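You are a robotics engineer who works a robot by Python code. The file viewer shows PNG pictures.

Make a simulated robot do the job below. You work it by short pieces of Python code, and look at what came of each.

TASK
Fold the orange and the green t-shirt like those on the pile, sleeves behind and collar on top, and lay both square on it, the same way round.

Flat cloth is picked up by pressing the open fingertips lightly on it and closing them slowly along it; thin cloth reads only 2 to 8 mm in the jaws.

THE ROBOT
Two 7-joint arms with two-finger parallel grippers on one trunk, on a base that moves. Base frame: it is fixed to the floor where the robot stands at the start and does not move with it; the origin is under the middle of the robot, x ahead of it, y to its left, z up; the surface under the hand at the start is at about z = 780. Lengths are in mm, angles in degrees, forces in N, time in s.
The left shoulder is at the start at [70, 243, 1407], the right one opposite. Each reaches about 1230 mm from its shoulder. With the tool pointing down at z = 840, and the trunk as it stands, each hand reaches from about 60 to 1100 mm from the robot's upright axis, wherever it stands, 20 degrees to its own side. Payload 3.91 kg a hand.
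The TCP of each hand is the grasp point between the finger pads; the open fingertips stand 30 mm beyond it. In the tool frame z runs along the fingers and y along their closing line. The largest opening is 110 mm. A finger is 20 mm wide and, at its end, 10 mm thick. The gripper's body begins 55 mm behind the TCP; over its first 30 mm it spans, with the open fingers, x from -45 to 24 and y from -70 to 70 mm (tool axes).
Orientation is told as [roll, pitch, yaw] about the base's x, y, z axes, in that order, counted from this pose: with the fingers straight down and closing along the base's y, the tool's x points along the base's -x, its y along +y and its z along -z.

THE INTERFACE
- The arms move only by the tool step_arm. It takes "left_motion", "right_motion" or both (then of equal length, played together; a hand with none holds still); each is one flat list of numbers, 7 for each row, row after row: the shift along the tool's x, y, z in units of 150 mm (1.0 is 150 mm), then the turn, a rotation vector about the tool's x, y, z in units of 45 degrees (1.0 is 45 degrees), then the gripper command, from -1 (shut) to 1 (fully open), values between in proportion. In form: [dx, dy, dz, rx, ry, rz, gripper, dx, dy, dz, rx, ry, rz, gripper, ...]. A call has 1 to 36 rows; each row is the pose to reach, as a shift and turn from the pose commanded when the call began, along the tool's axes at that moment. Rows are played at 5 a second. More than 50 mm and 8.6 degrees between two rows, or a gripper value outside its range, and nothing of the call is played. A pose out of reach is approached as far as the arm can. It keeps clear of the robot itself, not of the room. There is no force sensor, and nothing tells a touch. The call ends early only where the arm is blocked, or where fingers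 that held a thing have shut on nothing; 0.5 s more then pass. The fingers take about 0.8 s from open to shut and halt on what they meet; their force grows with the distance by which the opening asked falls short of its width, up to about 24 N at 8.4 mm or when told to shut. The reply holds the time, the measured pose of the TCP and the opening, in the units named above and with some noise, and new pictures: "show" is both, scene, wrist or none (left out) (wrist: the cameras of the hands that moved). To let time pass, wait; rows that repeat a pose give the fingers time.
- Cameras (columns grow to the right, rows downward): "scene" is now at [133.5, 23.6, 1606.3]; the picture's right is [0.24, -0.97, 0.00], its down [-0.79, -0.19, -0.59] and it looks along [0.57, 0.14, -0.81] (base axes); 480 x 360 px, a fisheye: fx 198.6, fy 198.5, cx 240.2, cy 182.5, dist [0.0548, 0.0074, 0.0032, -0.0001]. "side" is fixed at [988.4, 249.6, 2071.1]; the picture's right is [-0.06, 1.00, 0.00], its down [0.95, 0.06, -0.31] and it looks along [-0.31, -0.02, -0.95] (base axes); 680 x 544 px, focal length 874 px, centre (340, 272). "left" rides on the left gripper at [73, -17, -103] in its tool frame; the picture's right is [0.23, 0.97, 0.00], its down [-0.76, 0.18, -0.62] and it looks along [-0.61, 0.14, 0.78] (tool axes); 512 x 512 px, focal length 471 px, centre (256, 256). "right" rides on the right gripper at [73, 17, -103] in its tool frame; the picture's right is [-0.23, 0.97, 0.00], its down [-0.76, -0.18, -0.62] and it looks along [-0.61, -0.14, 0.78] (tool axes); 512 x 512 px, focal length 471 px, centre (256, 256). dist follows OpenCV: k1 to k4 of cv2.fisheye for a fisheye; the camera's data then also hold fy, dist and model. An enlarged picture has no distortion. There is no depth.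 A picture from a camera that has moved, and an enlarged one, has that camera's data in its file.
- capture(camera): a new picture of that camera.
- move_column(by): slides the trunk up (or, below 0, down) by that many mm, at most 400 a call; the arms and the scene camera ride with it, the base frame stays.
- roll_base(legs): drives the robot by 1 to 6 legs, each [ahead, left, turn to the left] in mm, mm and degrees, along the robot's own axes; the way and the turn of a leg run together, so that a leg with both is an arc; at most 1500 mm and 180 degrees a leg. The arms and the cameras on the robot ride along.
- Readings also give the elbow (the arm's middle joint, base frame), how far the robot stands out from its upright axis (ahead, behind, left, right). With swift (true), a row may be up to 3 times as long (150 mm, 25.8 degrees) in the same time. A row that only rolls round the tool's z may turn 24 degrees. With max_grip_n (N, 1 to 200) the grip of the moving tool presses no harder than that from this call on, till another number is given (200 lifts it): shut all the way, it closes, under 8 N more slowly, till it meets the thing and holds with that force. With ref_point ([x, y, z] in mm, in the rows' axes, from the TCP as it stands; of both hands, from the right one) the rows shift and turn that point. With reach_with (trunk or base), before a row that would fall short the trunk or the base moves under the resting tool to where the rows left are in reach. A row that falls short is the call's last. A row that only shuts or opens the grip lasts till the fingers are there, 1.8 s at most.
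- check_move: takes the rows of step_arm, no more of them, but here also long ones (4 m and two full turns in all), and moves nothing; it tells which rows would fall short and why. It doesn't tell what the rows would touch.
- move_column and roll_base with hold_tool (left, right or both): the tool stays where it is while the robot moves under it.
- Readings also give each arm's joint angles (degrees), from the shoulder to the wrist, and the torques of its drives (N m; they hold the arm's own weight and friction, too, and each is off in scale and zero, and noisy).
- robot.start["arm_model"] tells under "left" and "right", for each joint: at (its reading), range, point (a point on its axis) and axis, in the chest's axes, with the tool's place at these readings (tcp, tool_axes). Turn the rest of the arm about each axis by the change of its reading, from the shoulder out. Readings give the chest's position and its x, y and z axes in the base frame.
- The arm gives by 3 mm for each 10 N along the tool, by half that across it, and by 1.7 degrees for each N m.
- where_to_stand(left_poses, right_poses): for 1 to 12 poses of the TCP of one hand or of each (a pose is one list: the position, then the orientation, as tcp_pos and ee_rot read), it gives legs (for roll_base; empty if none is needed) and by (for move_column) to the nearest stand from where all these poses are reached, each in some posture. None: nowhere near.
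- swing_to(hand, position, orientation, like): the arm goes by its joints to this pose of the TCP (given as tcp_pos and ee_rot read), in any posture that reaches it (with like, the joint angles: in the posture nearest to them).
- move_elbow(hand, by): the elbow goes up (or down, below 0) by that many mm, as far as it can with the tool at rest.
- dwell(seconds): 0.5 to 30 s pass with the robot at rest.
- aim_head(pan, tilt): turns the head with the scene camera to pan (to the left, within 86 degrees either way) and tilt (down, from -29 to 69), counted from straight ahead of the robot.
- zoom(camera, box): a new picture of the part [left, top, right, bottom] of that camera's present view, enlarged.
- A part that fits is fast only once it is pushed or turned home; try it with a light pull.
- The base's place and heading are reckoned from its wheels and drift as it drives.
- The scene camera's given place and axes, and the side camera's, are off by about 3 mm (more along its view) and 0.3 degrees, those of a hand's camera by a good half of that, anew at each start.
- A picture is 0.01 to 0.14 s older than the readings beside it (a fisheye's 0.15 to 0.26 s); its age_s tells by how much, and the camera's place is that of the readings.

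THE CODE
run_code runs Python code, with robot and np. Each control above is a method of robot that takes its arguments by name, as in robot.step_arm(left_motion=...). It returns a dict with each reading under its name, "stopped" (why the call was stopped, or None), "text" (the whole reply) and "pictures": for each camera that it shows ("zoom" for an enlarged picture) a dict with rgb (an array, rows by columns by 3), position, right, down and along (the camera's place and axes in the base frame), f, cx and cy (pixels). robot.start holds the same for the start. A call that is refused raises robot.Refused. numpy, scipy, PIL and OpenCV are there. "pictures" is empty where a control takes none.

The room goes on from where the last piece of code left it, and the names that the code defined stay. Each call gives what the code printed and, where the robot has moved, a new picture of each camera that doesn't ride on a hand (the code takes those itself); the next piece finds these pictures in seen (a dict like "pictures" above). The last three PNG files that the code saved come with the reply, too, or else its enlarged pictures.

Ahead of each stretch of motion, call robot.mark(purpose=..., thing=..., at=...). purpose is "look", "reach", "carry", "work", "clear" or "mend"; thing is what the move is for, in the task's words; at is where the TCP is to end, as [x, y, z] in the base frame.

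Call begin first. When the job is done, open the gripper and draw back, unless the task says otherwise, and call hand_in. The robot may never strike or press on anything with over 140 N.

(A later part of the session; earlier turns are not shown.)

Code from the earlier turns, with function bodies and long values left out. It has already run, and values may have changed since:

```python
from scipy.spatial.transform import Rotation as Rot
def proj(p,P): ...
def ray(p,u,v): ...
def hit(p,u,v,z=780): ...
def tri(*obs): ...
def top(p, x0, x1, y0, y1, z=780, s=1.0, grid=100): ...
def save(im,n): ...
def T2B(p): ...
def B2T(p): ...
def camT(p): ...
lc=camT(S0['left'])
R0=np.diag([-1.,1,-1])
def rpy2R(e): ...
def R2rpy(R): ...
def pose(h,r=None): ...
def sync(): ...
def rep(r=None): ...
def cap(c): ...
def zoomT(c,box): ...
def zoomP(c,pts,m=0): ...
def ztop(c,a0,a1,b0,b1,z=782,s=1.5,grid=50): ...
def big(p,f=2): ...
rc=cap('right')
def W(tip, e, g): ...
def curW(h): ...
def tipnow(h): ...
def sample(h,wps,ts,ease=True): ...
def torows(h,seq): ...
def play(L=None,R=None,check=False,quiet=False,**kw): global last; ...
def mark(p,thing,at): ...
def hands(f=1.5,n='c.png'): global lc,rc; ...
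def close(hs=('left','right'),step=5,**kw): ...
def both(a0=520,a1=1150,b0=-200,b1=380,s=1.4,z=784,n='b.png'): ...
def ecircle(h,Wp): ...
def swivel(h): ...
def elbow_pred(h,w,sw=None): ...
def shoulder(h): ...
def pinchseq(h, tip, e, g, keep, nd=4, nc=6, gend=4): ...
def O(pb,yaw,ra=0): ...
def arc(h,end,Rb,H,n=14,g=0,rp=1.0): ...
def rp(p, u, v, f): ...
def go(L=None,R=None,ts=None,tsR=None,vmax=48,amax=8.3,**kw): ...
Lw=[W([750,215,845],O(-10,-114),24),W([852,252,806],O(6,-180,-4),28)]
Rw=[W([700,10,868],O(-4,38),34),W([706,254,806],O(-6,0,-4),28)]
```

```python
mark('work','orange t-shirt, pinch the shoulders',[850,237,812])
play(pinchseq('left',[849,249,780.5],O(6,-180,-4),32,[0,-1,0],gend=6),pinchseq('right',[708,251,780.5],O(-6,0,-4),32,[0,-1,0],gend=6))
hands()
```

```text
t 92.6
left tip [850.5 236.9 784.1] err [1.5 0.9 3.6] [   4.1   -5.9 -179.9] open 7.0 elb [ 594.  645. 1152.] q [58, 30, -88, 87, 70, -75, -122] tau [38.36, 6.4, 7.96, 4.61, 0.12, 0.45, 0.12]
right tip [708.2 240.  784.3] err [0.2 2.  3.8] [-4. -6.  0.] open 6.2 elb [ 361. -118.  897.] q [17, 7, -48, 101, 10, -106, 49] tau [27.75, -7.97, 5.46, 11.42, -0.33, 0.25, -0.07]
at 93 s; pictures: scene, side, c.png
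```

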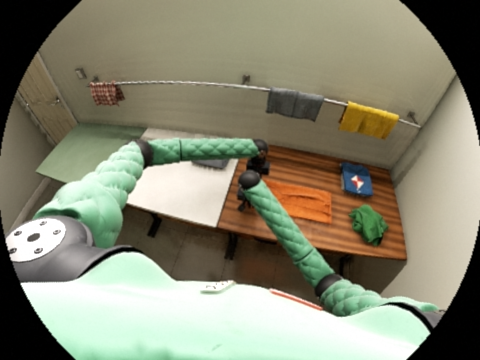

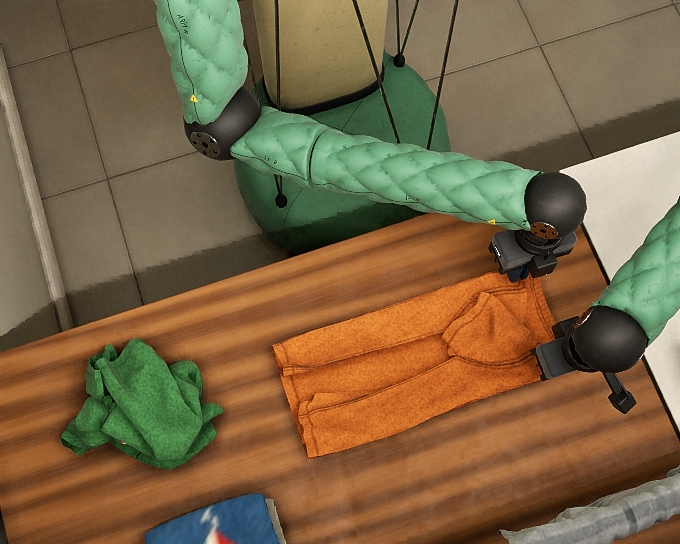

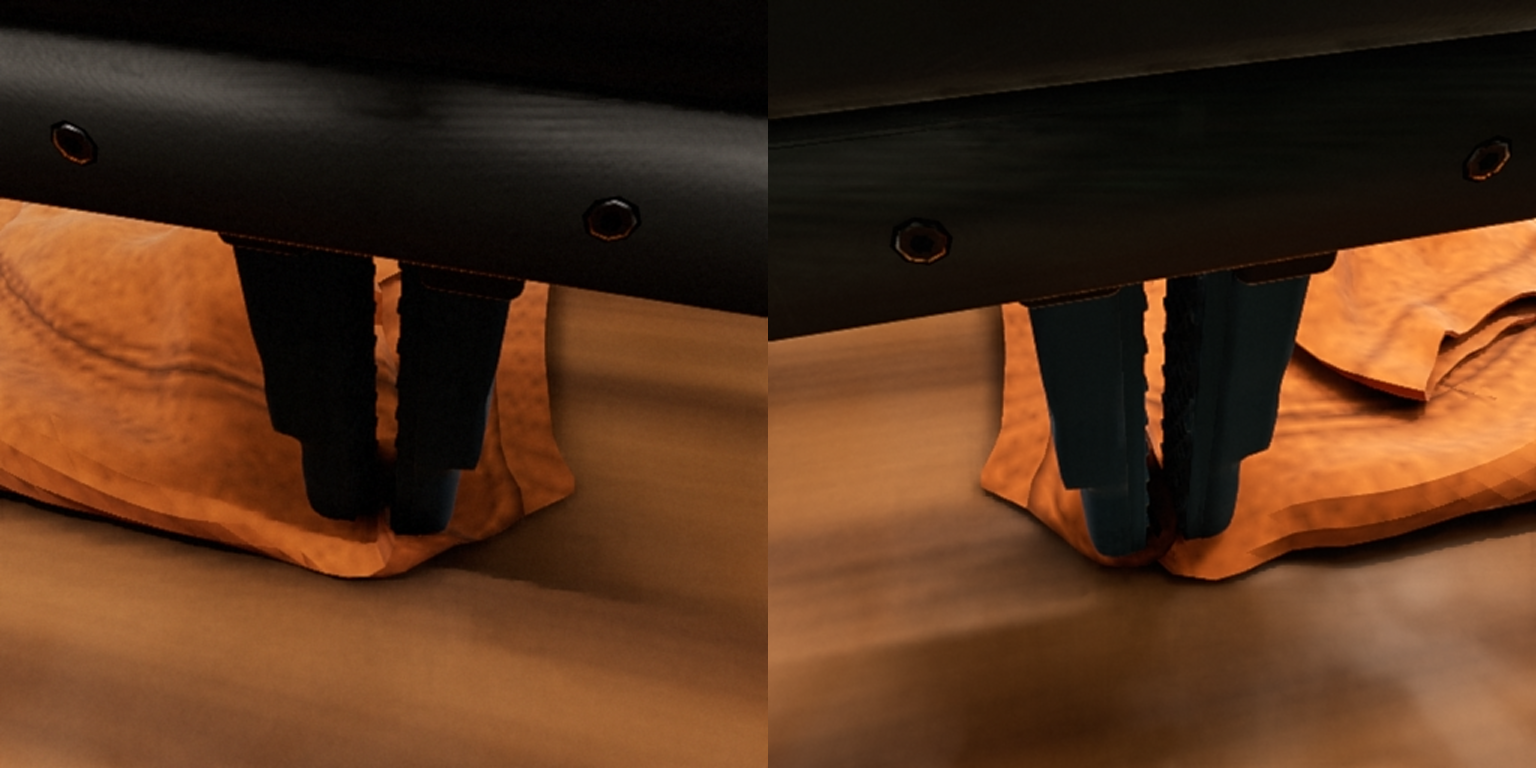

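```python
mark('work','orange t-shirt, fold the collar half over',[850,160,960])
Lw=[W([850,245,790],O(6,-180,-3),0),W([850,330,805],O(6,-180,2),0),W([850,305,865],O(6,-180,10),0),W([851,200,925],O(6,-180,22),0)]
Rw=[W([708,247,790],O(-6,0,-3),0),W([708,332,805],O(-6,0,2),0),W([707,307,865],O(-6,0,10),0),W([707,202,925],O(-6,0,22),0)]
go(Lw,Rw,[2,9,13,19],check=True)
go(Lw,Rw,[2,9,13,19])
hands(); both(640,940,-150,380,1.7); print(swivel('right'))
```

```text
left rows 19 max step 28.2 mm 2.6 deg
right rows 19 max step 28.2 mm 2.6 deg
every row is in reach
t 97.1
left tip [850.9 200.1 925.2] err [-0.1  0.1  0.2] [ -21.9   -6.  -179.9] open 2.1 elb [ 668.  568. 1233.] q [70, 22, -93, 90, 69, -103, -110] tau [47.08, 2.36, 12.53, 4.09, -0.31, -0.49, 0.33]
right tip [706.4 202.2 925.1] err [-0.6  0.2  0.1] [22.  -5.9  0. ] open 2.9 elb [ 327. -144.  889.] q [13, 9, -31, 118, 30, -104, 43] tau [28.76, -7.16, 1.46, 14.86, 0.05, 1.23, 0.05]
14.884692487951307
at 97 s; pictures: scene, side, c.png, b.png
```

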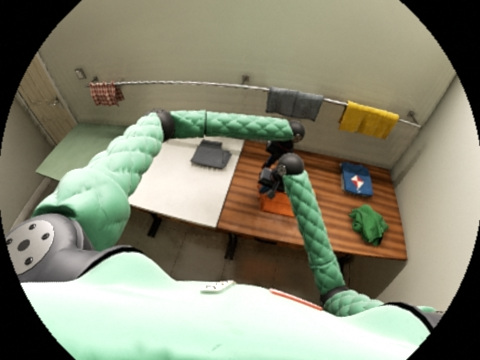

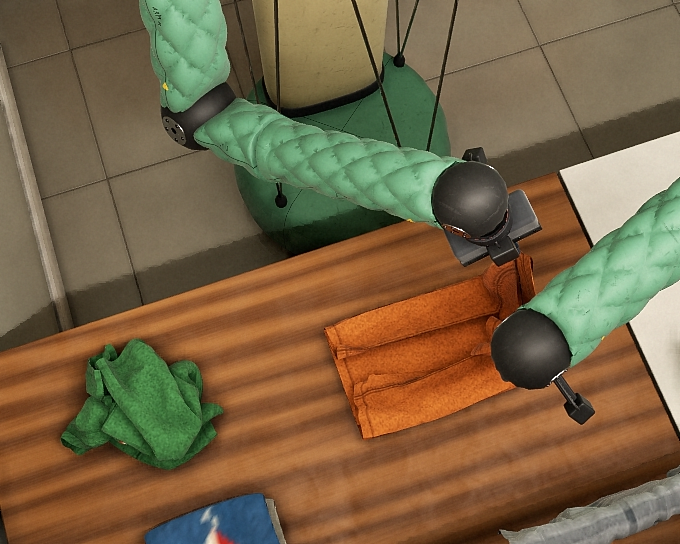

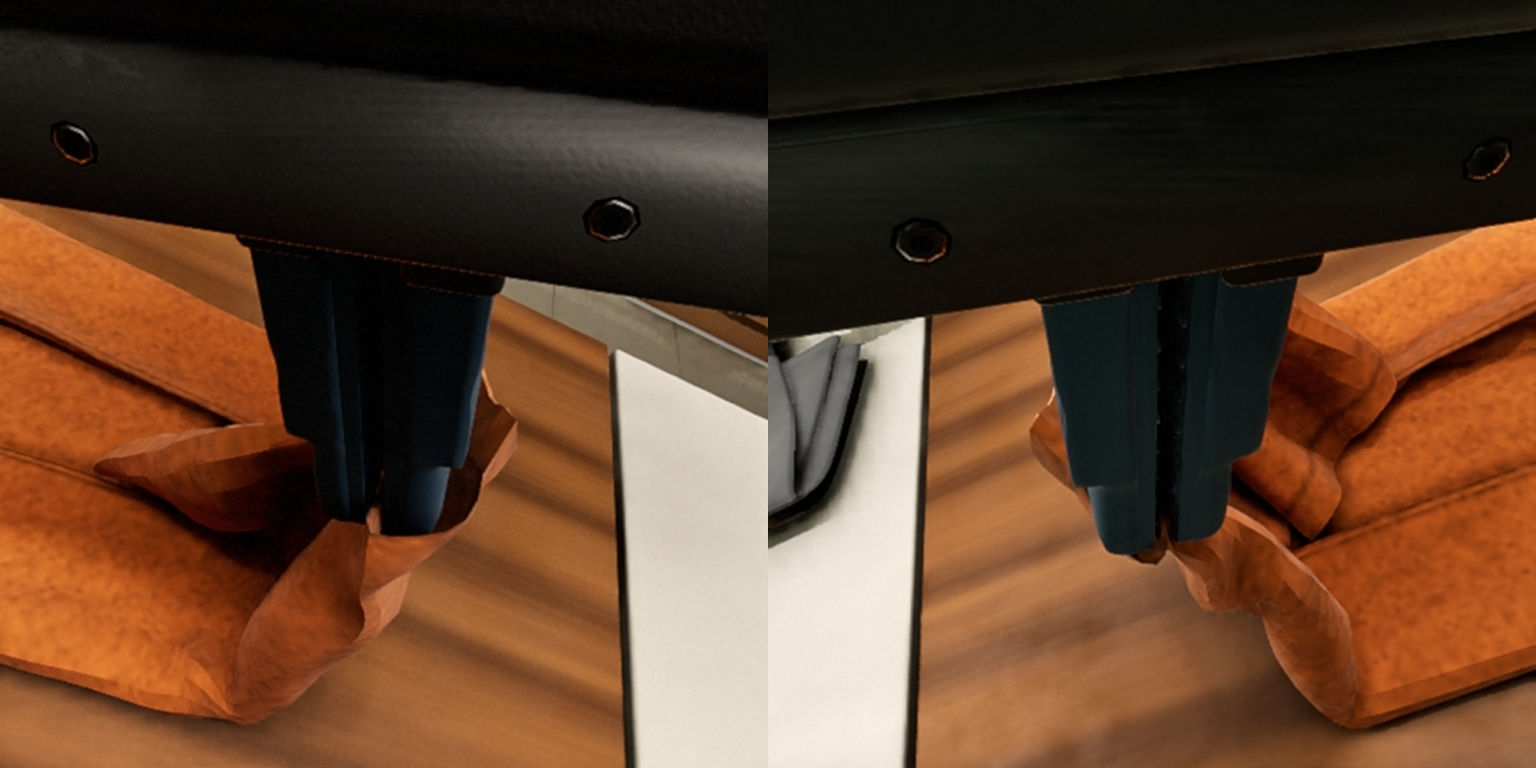

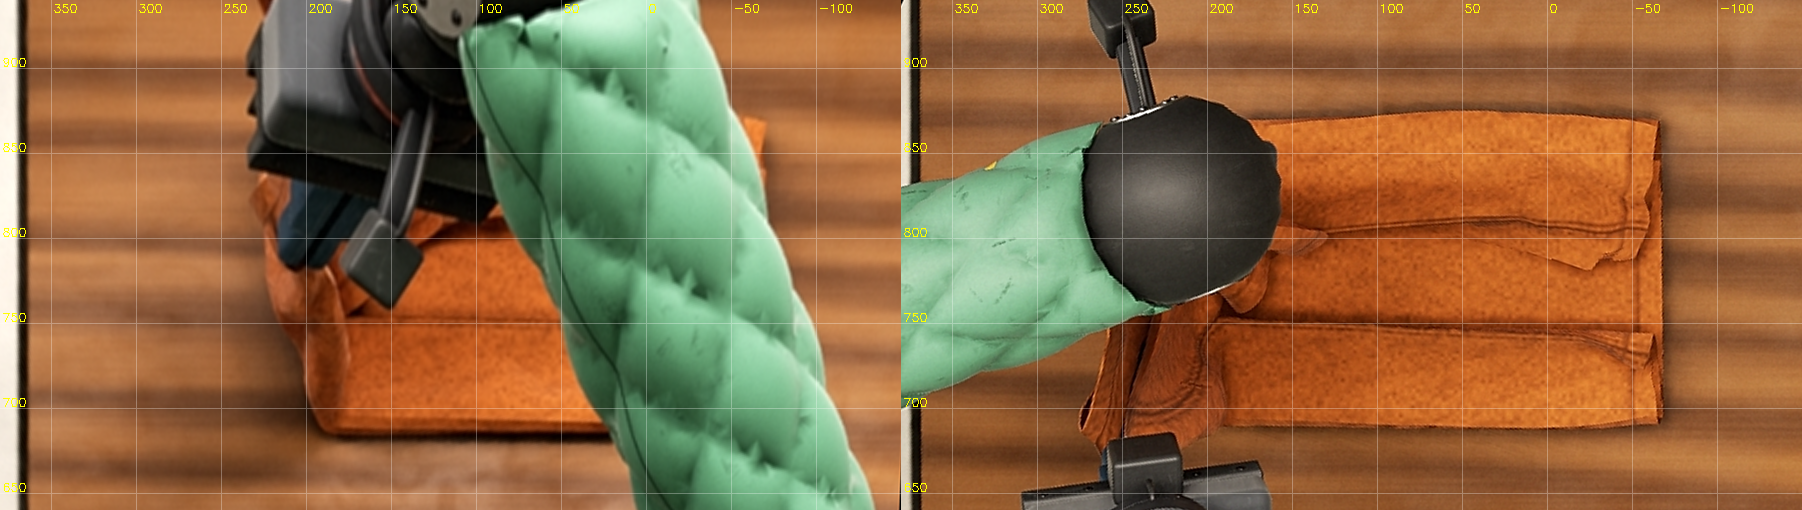

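```python
Lw=[W([851,120,932],O(6,-180,28),0),W([851,45,885],O(6,-180,34),0),W([851,0,815],O(6,-180,38),0)]
Rw=[W([707,122,932],O(-6,0,28),0),W([707,47,885],O(-6,0,34),0),W([707,2,815],O(-6,0,38),0)]
go(Lw,Rw,[4,8,13],check=True)
go(Lw,Rw,[4,8,13])
hands(); both(640,940,-150,380,1.7); print(swivel('right'))
```

```text
left rows 13 max step 27.3 mm 2.0 deg
right rows 13 max step 27.3 mm 2.0 deg
every row is in reach
t 101.0
left tip [8.51e+02 7.00e-01 8.16e+02] err [-0.   0.7  1. ] [-38.   -6.2 180. ] open 2.1 elb [ 670.  278. 1212.] q [70, -10, -111, 54, 74, -102, -111] tau [48.02, -6.72, 7.94, 0.2, -0.08, -0.71, 0.21]
right tip [706.8   2.9 815.3] err [-0.2  0.9  0.3] [38.  -6.2  0.1] open 2.9 elb [ 207. -260.  896.] q [-1, 20, -11, 111, 54, -87, 18] tau [21.95, 9.64, 2.51, 15.41, 0.8, 0.84, -0.18]
24.337986498478706
at 104 s; pictures: scene, side, c.png, b.png
```

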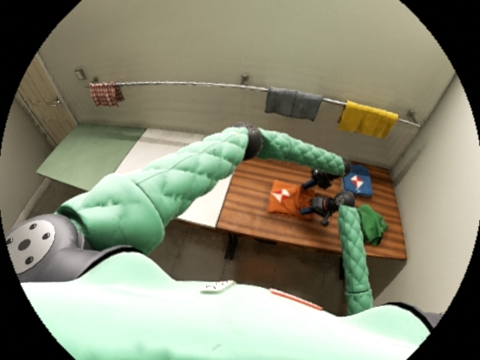

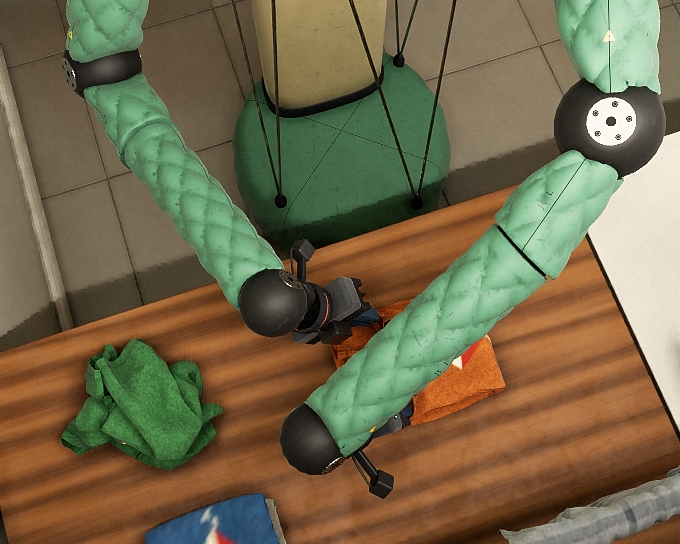

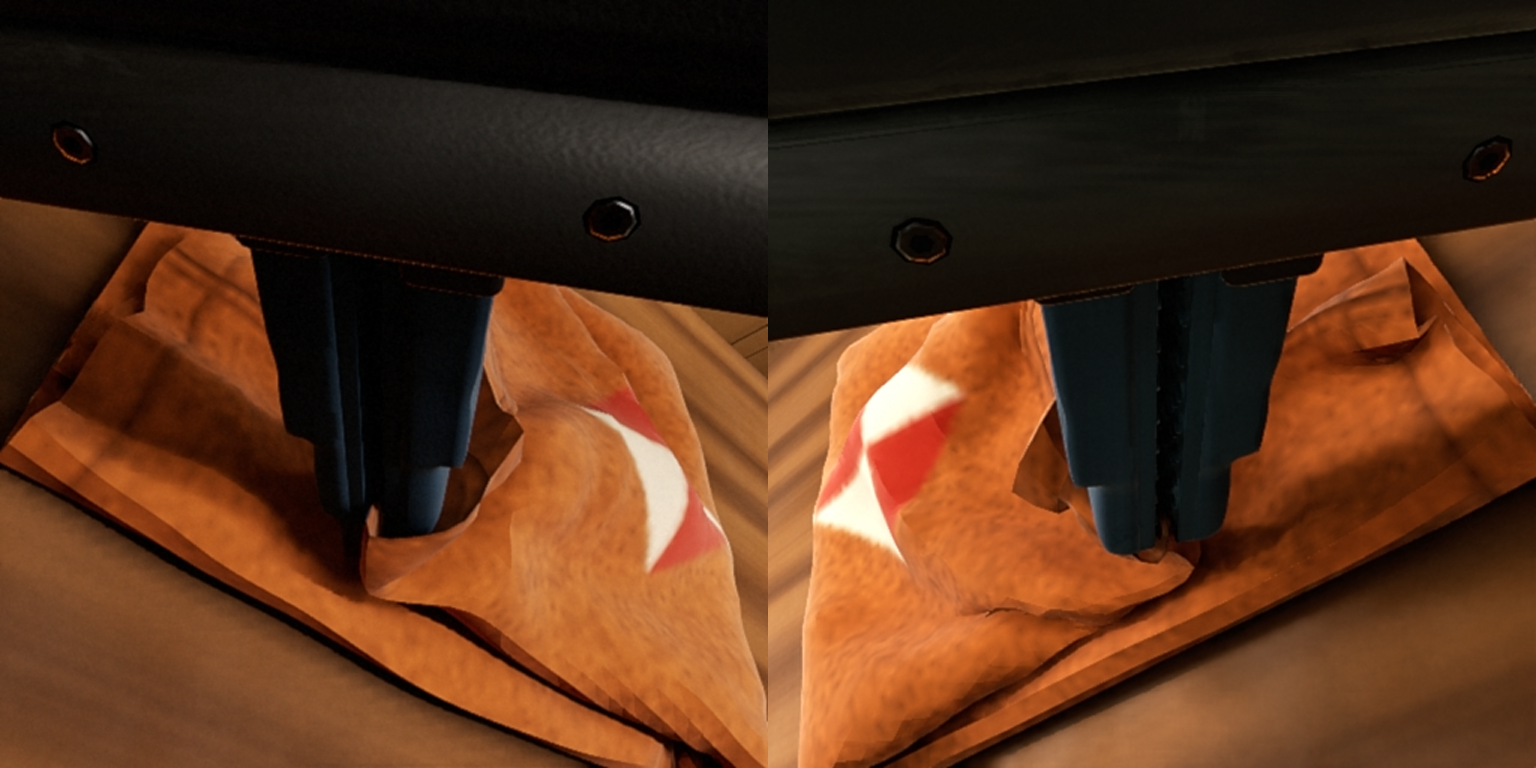

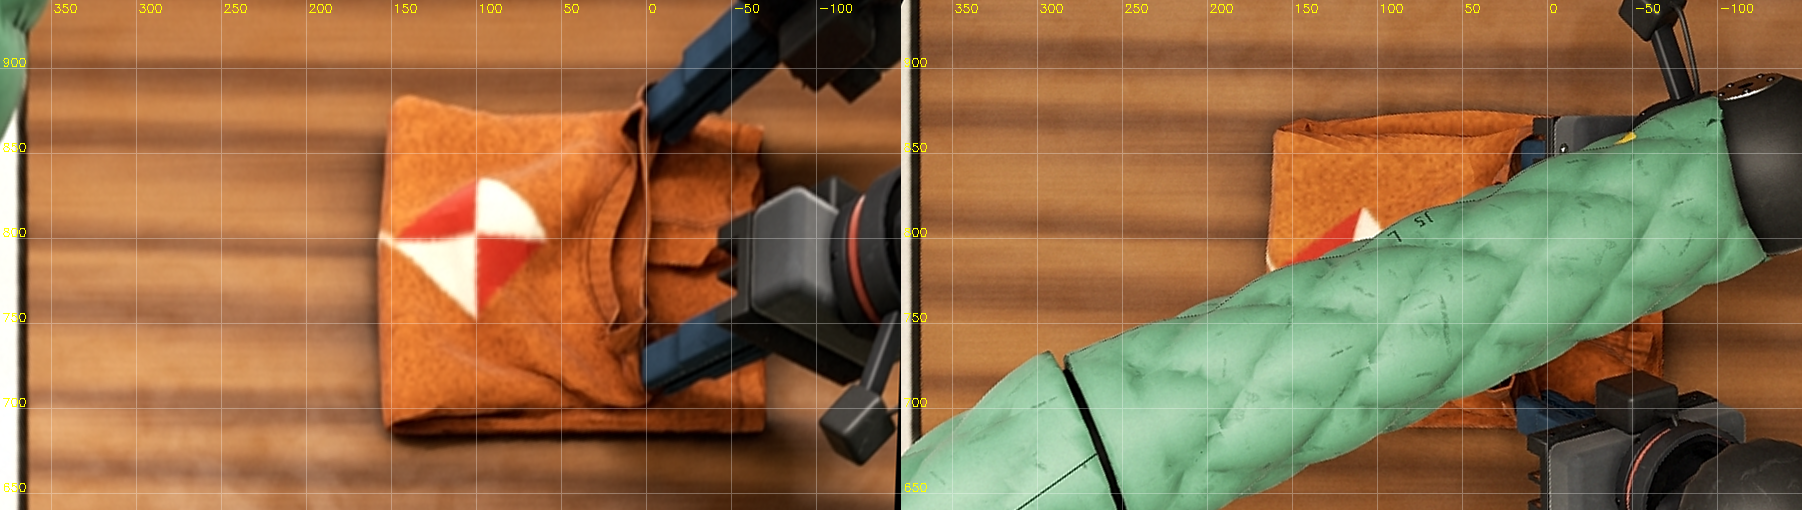

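```python
go([W([855,-31,806],O(6,-180,42),0)],[W([701,-29,806],O(-6,0,42),0)],[4],quiet=True)
hands(n='a.png')
go([W([854,-36,806],O(6,-180,32),18),W([848,-72,799],O(6,-180,14),18),W([850,-92,815],O(6,-180,6),24)],
   [W([702,-34,806],O(-6,0,32),18),W([710,-72,799],O(-6,0,14),18),W([706,-92,815],O(-6,0,6),24)],[3,8,11])
hands(); both(640,940,-150,230,2.2)
```

```text
t 109.0
left tip [849.5 -92.  815.7] err [-0.5 -0.   0.7] [ -5.9  -6.2 179.9] open 24.2 elb [ 675.  325. 1198.] q [68, -4, -100, 62, 77, -80, -110] tau [47.52, -4.89, 8.8, 3.85, 0.02, -0.38, 0.12]
right tip [705.3 -91.7 814.9] err [-0.7  0.3 -0.1] [ 5.9 -6.1  0.1] open 23.7 elb [ 236. -327.  926.] q [3, 28, -18, 116, 31, -98, 28] tau [22.77, 14.46, 6.36, 13.77, -0.04, 0.77, 0.1]
at 109 s; pictures: scene, side, a.png, c.png, b.png
```

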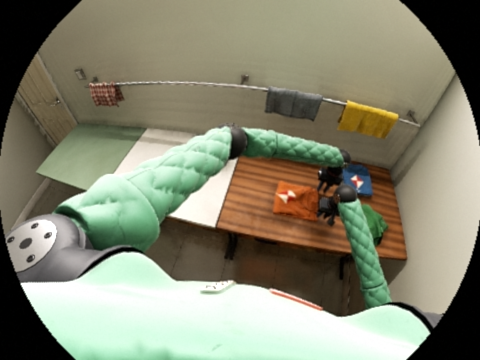

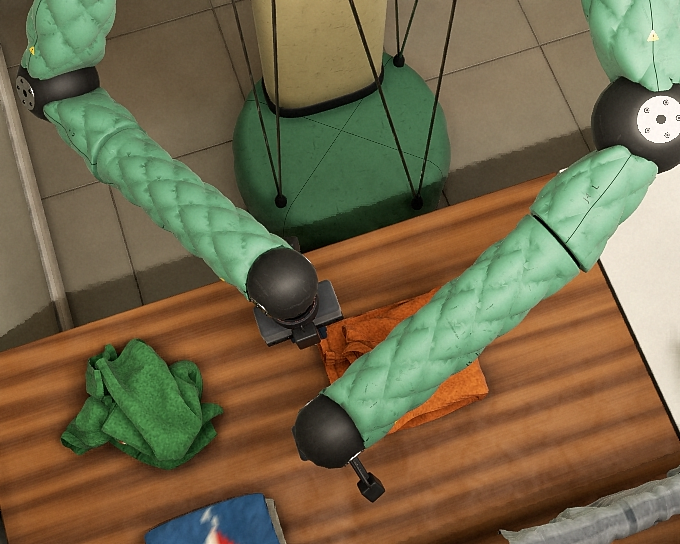

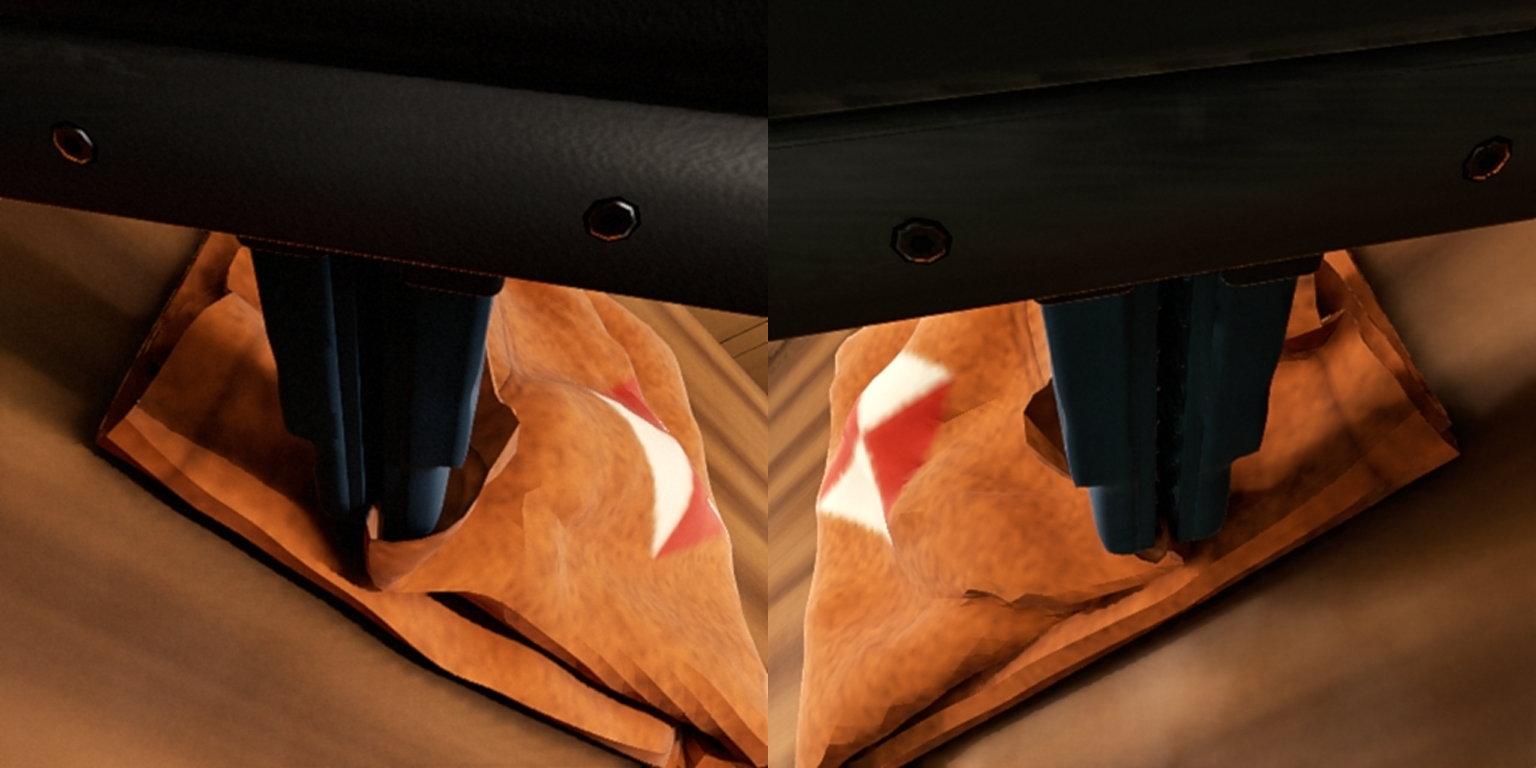

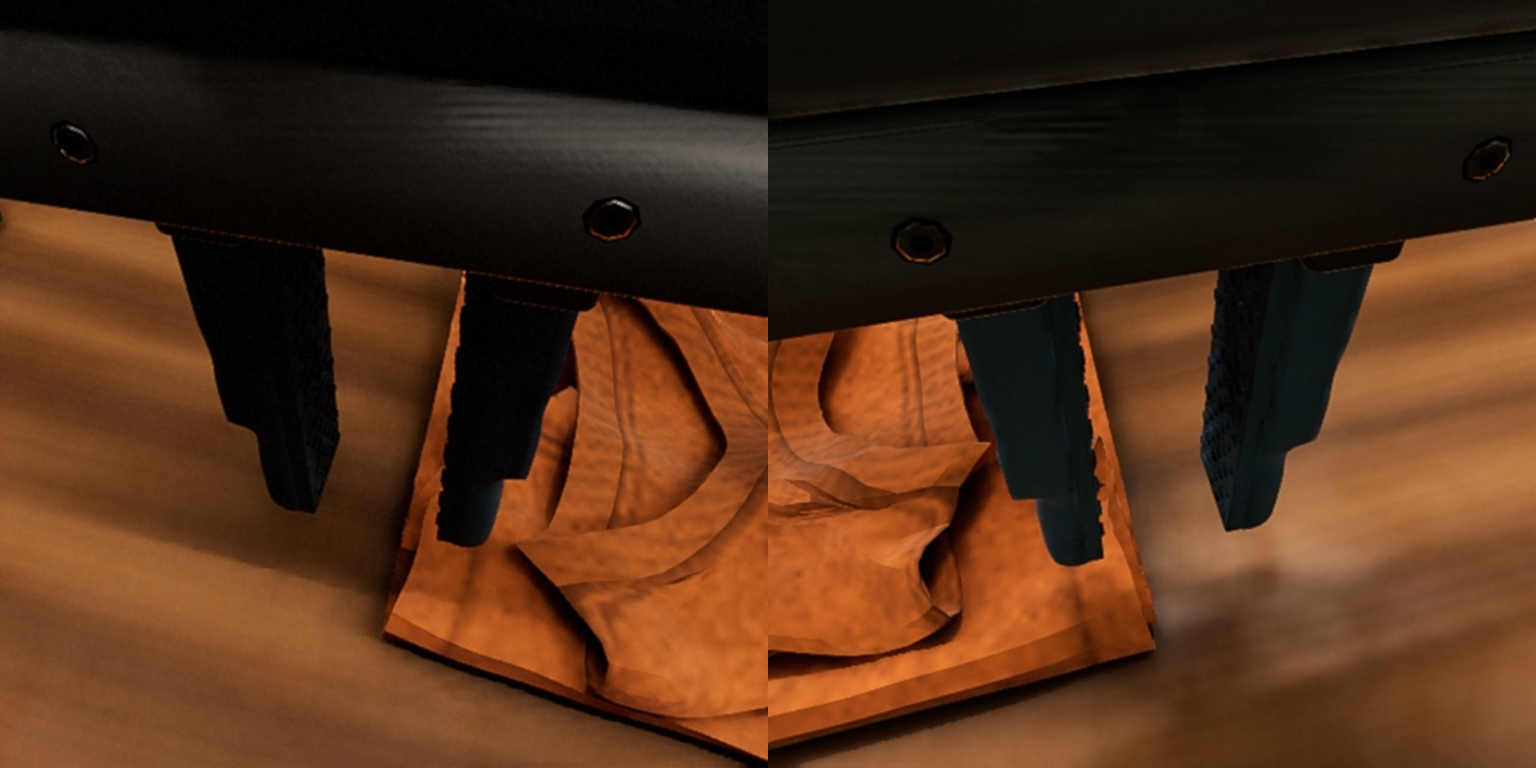

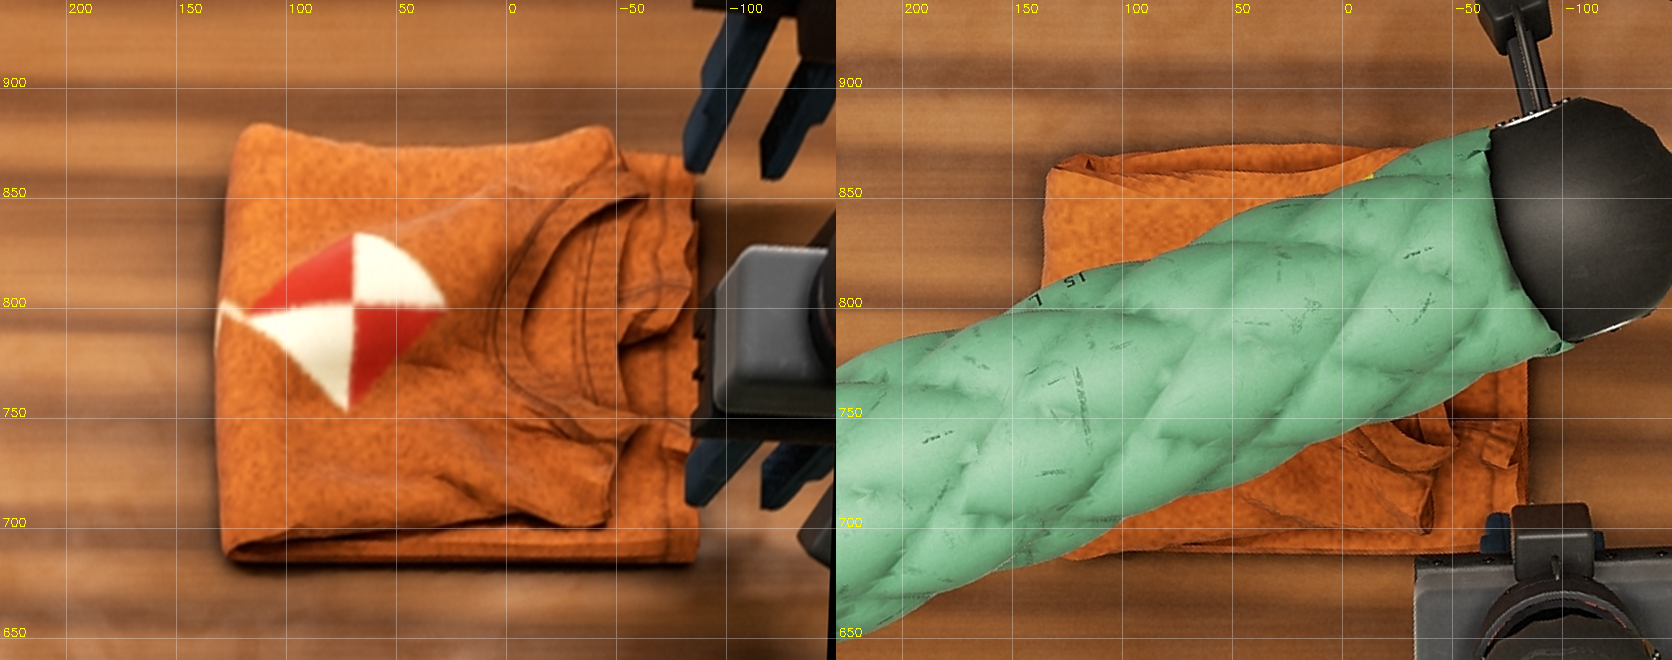

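```python
p=zoomP('scene',[[670,150,780],[890,150,810],[670,-100,780],[890,-100,810]]); save(big(p,2),'a.png')
save(np.hstack([top(lc,780,920,-130,10,786,4,20),top(rc,650,790,-130,10,786,4,20)]),'b.png')
ps=zoomP('side',[[670,150,780],[890,150,810],[670,-100,780],[890,-100,810]]); save(big(ps,1.5)[::-1,::-1].copy(),'c.png')
```

```text
at 109 s; pictures: a.png, b.png, c.png
```

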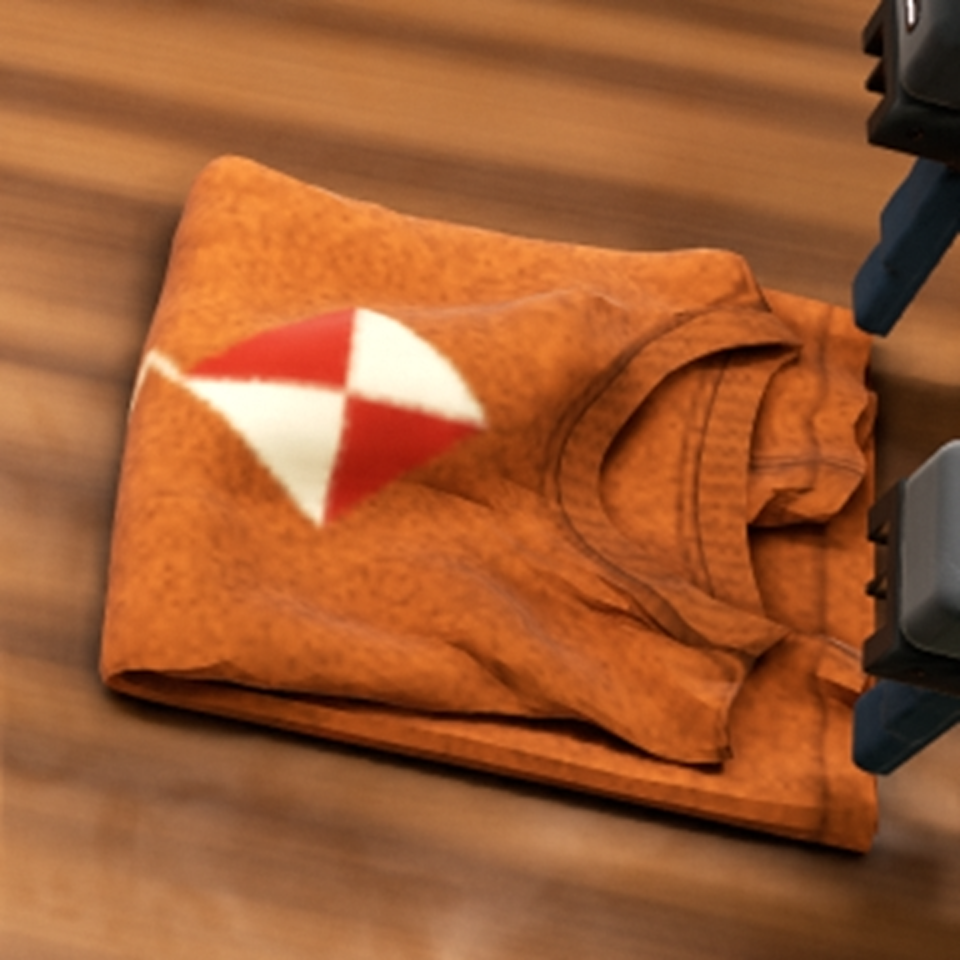

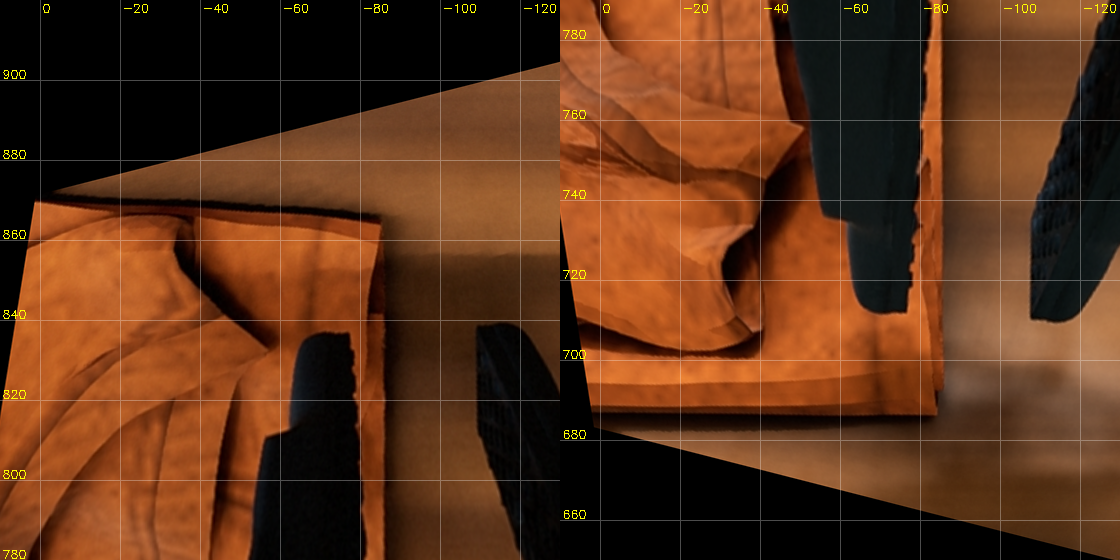

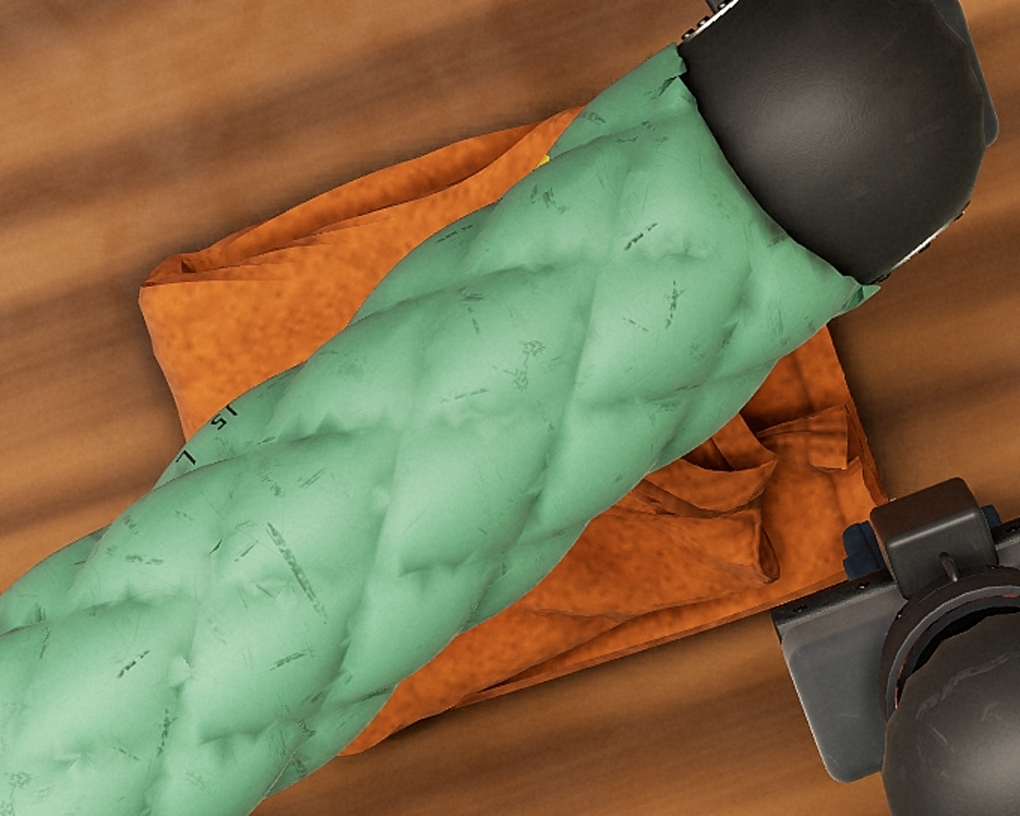

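```python
mark('reach','folded orange t-shirt',[851,-44,813])
go([W([851,-70,824],O(6,-180,4),50),W([851,-44,818],O(6,-180,3.5),64)],[W([710,-70,824],O(-6,0,4),50),W([712,-43,818],O(-6,0,3.5),64)],[3,6],quiet=True)
play(pinchseq('left',[851,-44,783],O(6,-180,3.5),64,[0,1,0],nd=5,nc=12,gend=12),pinchseq('right',[712,-43,783],O(-6,0,3.5),64,[0,1,0],nd=5,nc=12,gend=12))
hands(); both(640,940,-150,230,2.2)
```

```text
t 115.5
left tip [850.9 -18.4 787.2] err [-0.1 -0.4  4.2] [ -3.2  -6.2 179.9] open 8.8 elb [ 675.  400. 1184.] q [66, 4, -100, 68, 76, -76, -111] tau [40.88, -0.51, 6.44, 1.13, -0.54, -0.44, 0.38]
right tip [712.5 -17.  786.8] err [0.5 0.  3.8] [ 3.5 -6.3  0.2] open 9.4 elb [ 259. -278.  907.] q [5, 23, -26, 112, 23, -98, 32] tau [18.59, 6.06, 2.12, 12.09, 0.54, 0.75, 0.13]
at 116 s; pictures: scene, side, c.png, b.png
```

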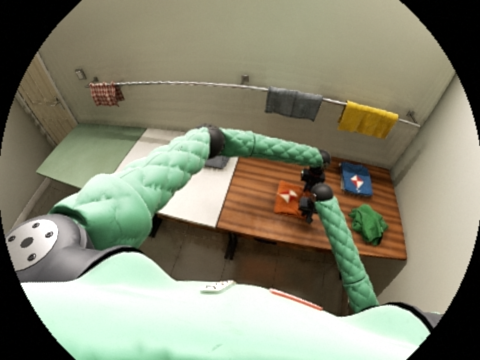

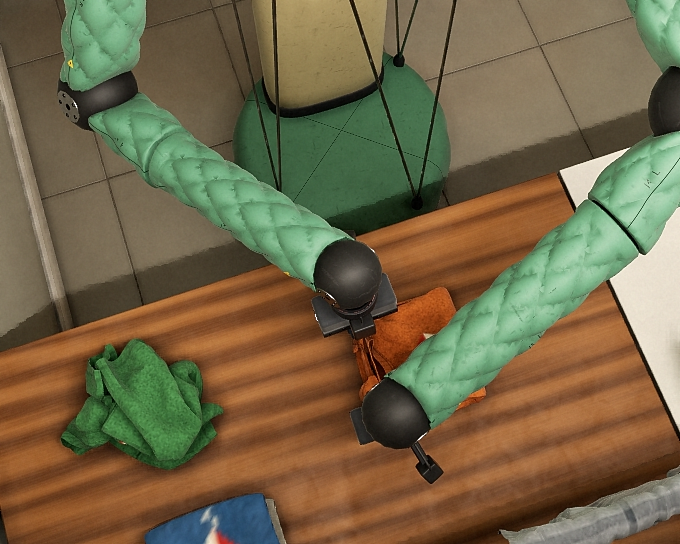

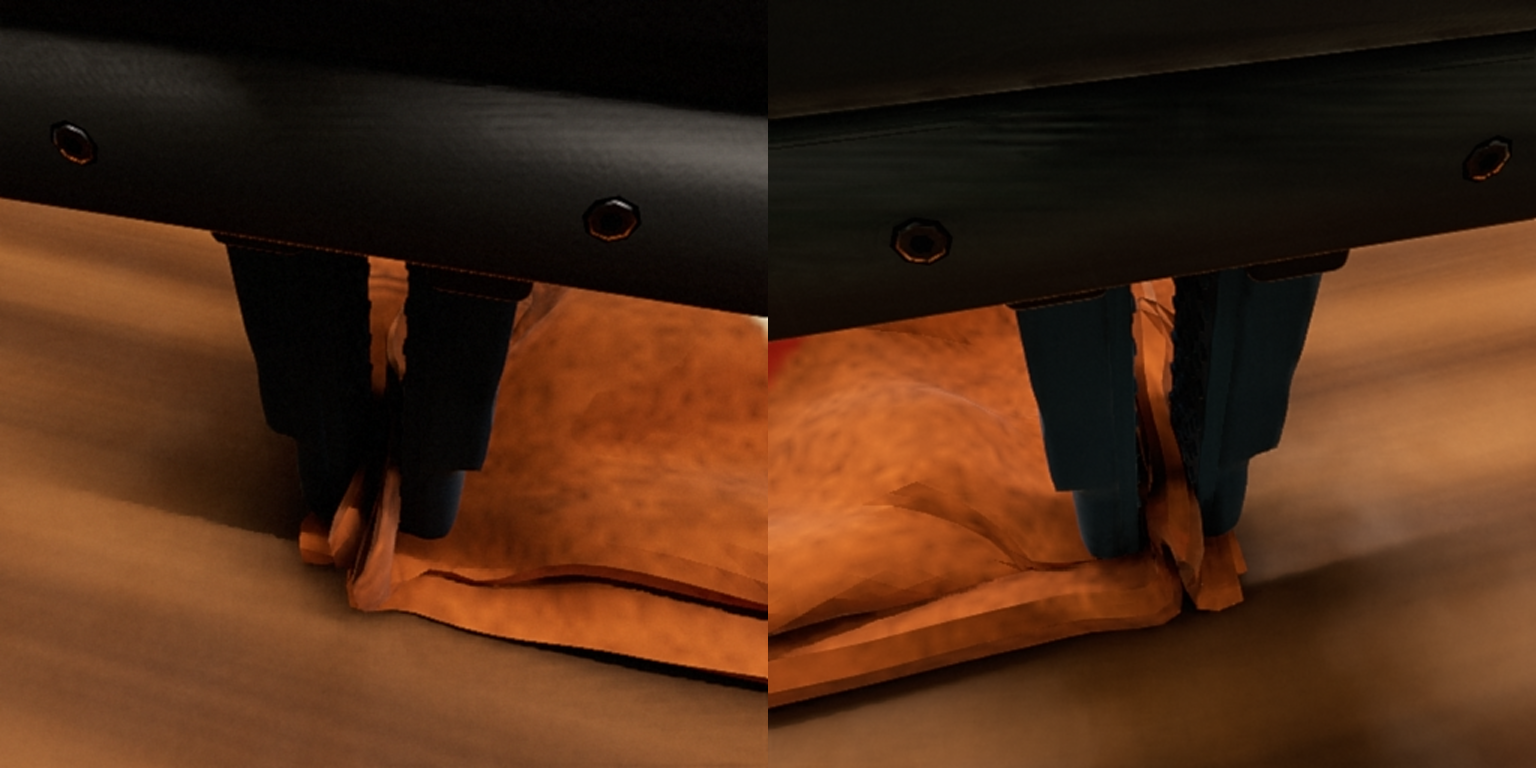

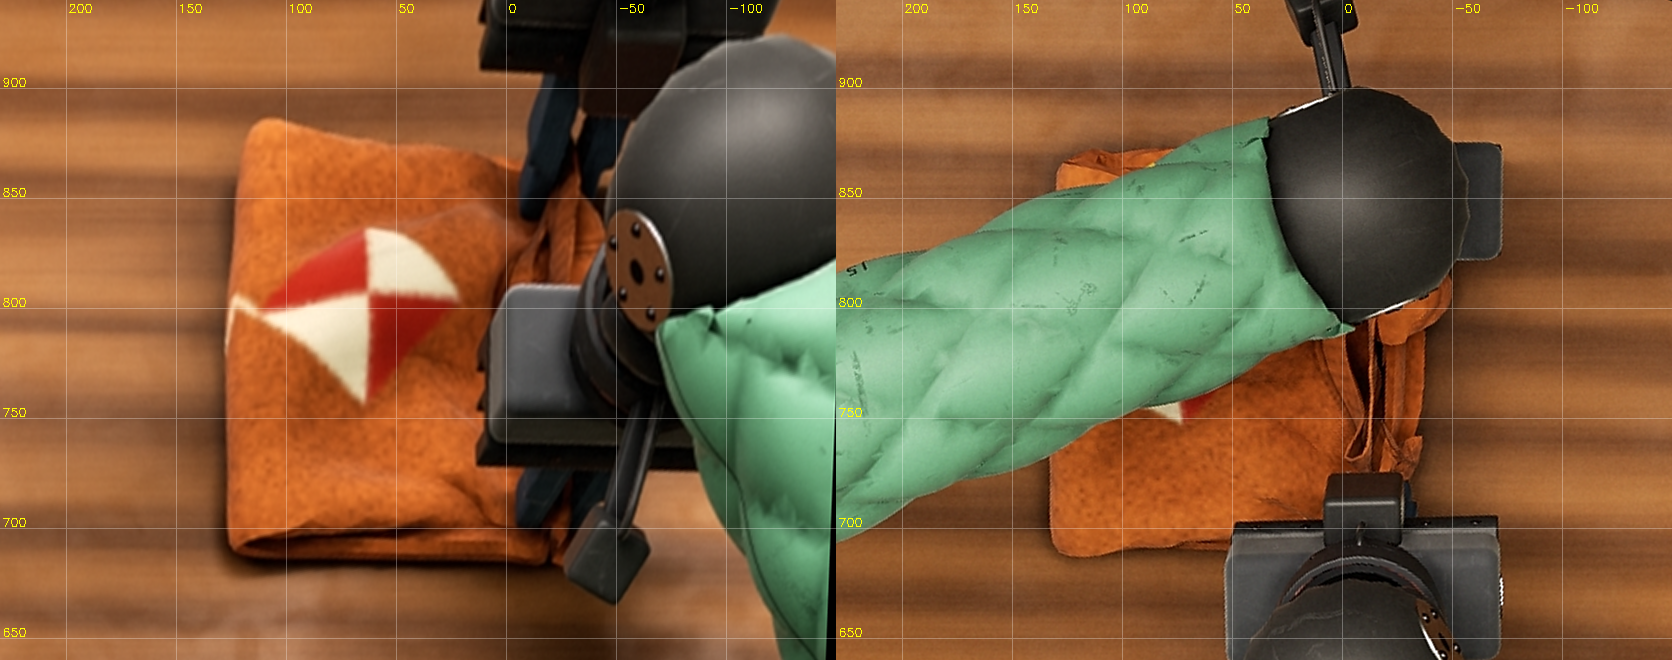

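```python
def Rz(d): return Rot.from_euler('z',d,degrees=True).as_matrix()
def Rx(d): return Rot.from_euler('x',d,degrees=True).as_matrix()
def Ry(d): return Rot.from_euler('y',d,degrees=True).as_matrix()
def pair(c,phi,tau,g=0,w=139,lean=6):
    u=Rz(phi)@np.array([1.,0,0]); c=np.array(c,float)
    return (W(c+u*w/2,Rz(phi)@Rx(tau)@Ry(lean)@Rz(-180)@R0,g),W(c-u*w/2,Rz(phi)@Rx(tau)@Ry(-lean)@R0,g))
def gopair(ps,ts,**kw): return go([p[0] for p in ps],[p[1] for p in ps],ts,**kw)
mark('carry','folded orange t-shirt',[800,-20,1020])
ps=[pair([781.5,-12,830],0,3,w=140),pair([785,-8,915],12,0,w=141),pair([805,-15,990],45,-4,w=142)]
gopair(ps,[4,9,16],check=True)
gopair(ps,[4,9,16])
hands(); print(swivel('right'))
p=zoomP('scene',[[680,150,780],[920,150,1000],[680,-150,780],[920,-150,1000]]); save(big(p,2),'a.png')
```

```text
left rows 16 max step 19.2 mm 6.4 deg
right rows 16 max step 18.8 mm 6.4 deg
every row is in reach
t 119.2
left tip [855.1  35.7 991. ] err [-0.1  0.5  1. ] [   4.2   -5.9 -135.4] open 8.1 elb [ 685.  537. 1260.] q [74, 18, -90, 93, 77, -79, -61] tau [48.13, 3.24, 13.26, 1.93, 0.1, 0.03, 0.03]
right tip [754.2 -65.4 990.1] err [-0.6 -0.1  0.1] [-4.1 -6.2 45.5] open 9.1 elb [ 414. -445. 1080.] q [32, 45, -42, 122, 51, -102, 8] tau [37.94, 17.61, 9.12, 10.02, -0.18, 0.28, -0.21]
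57.496454449674715
at 122 s; pictures: scene, side, c.png, a.png
```

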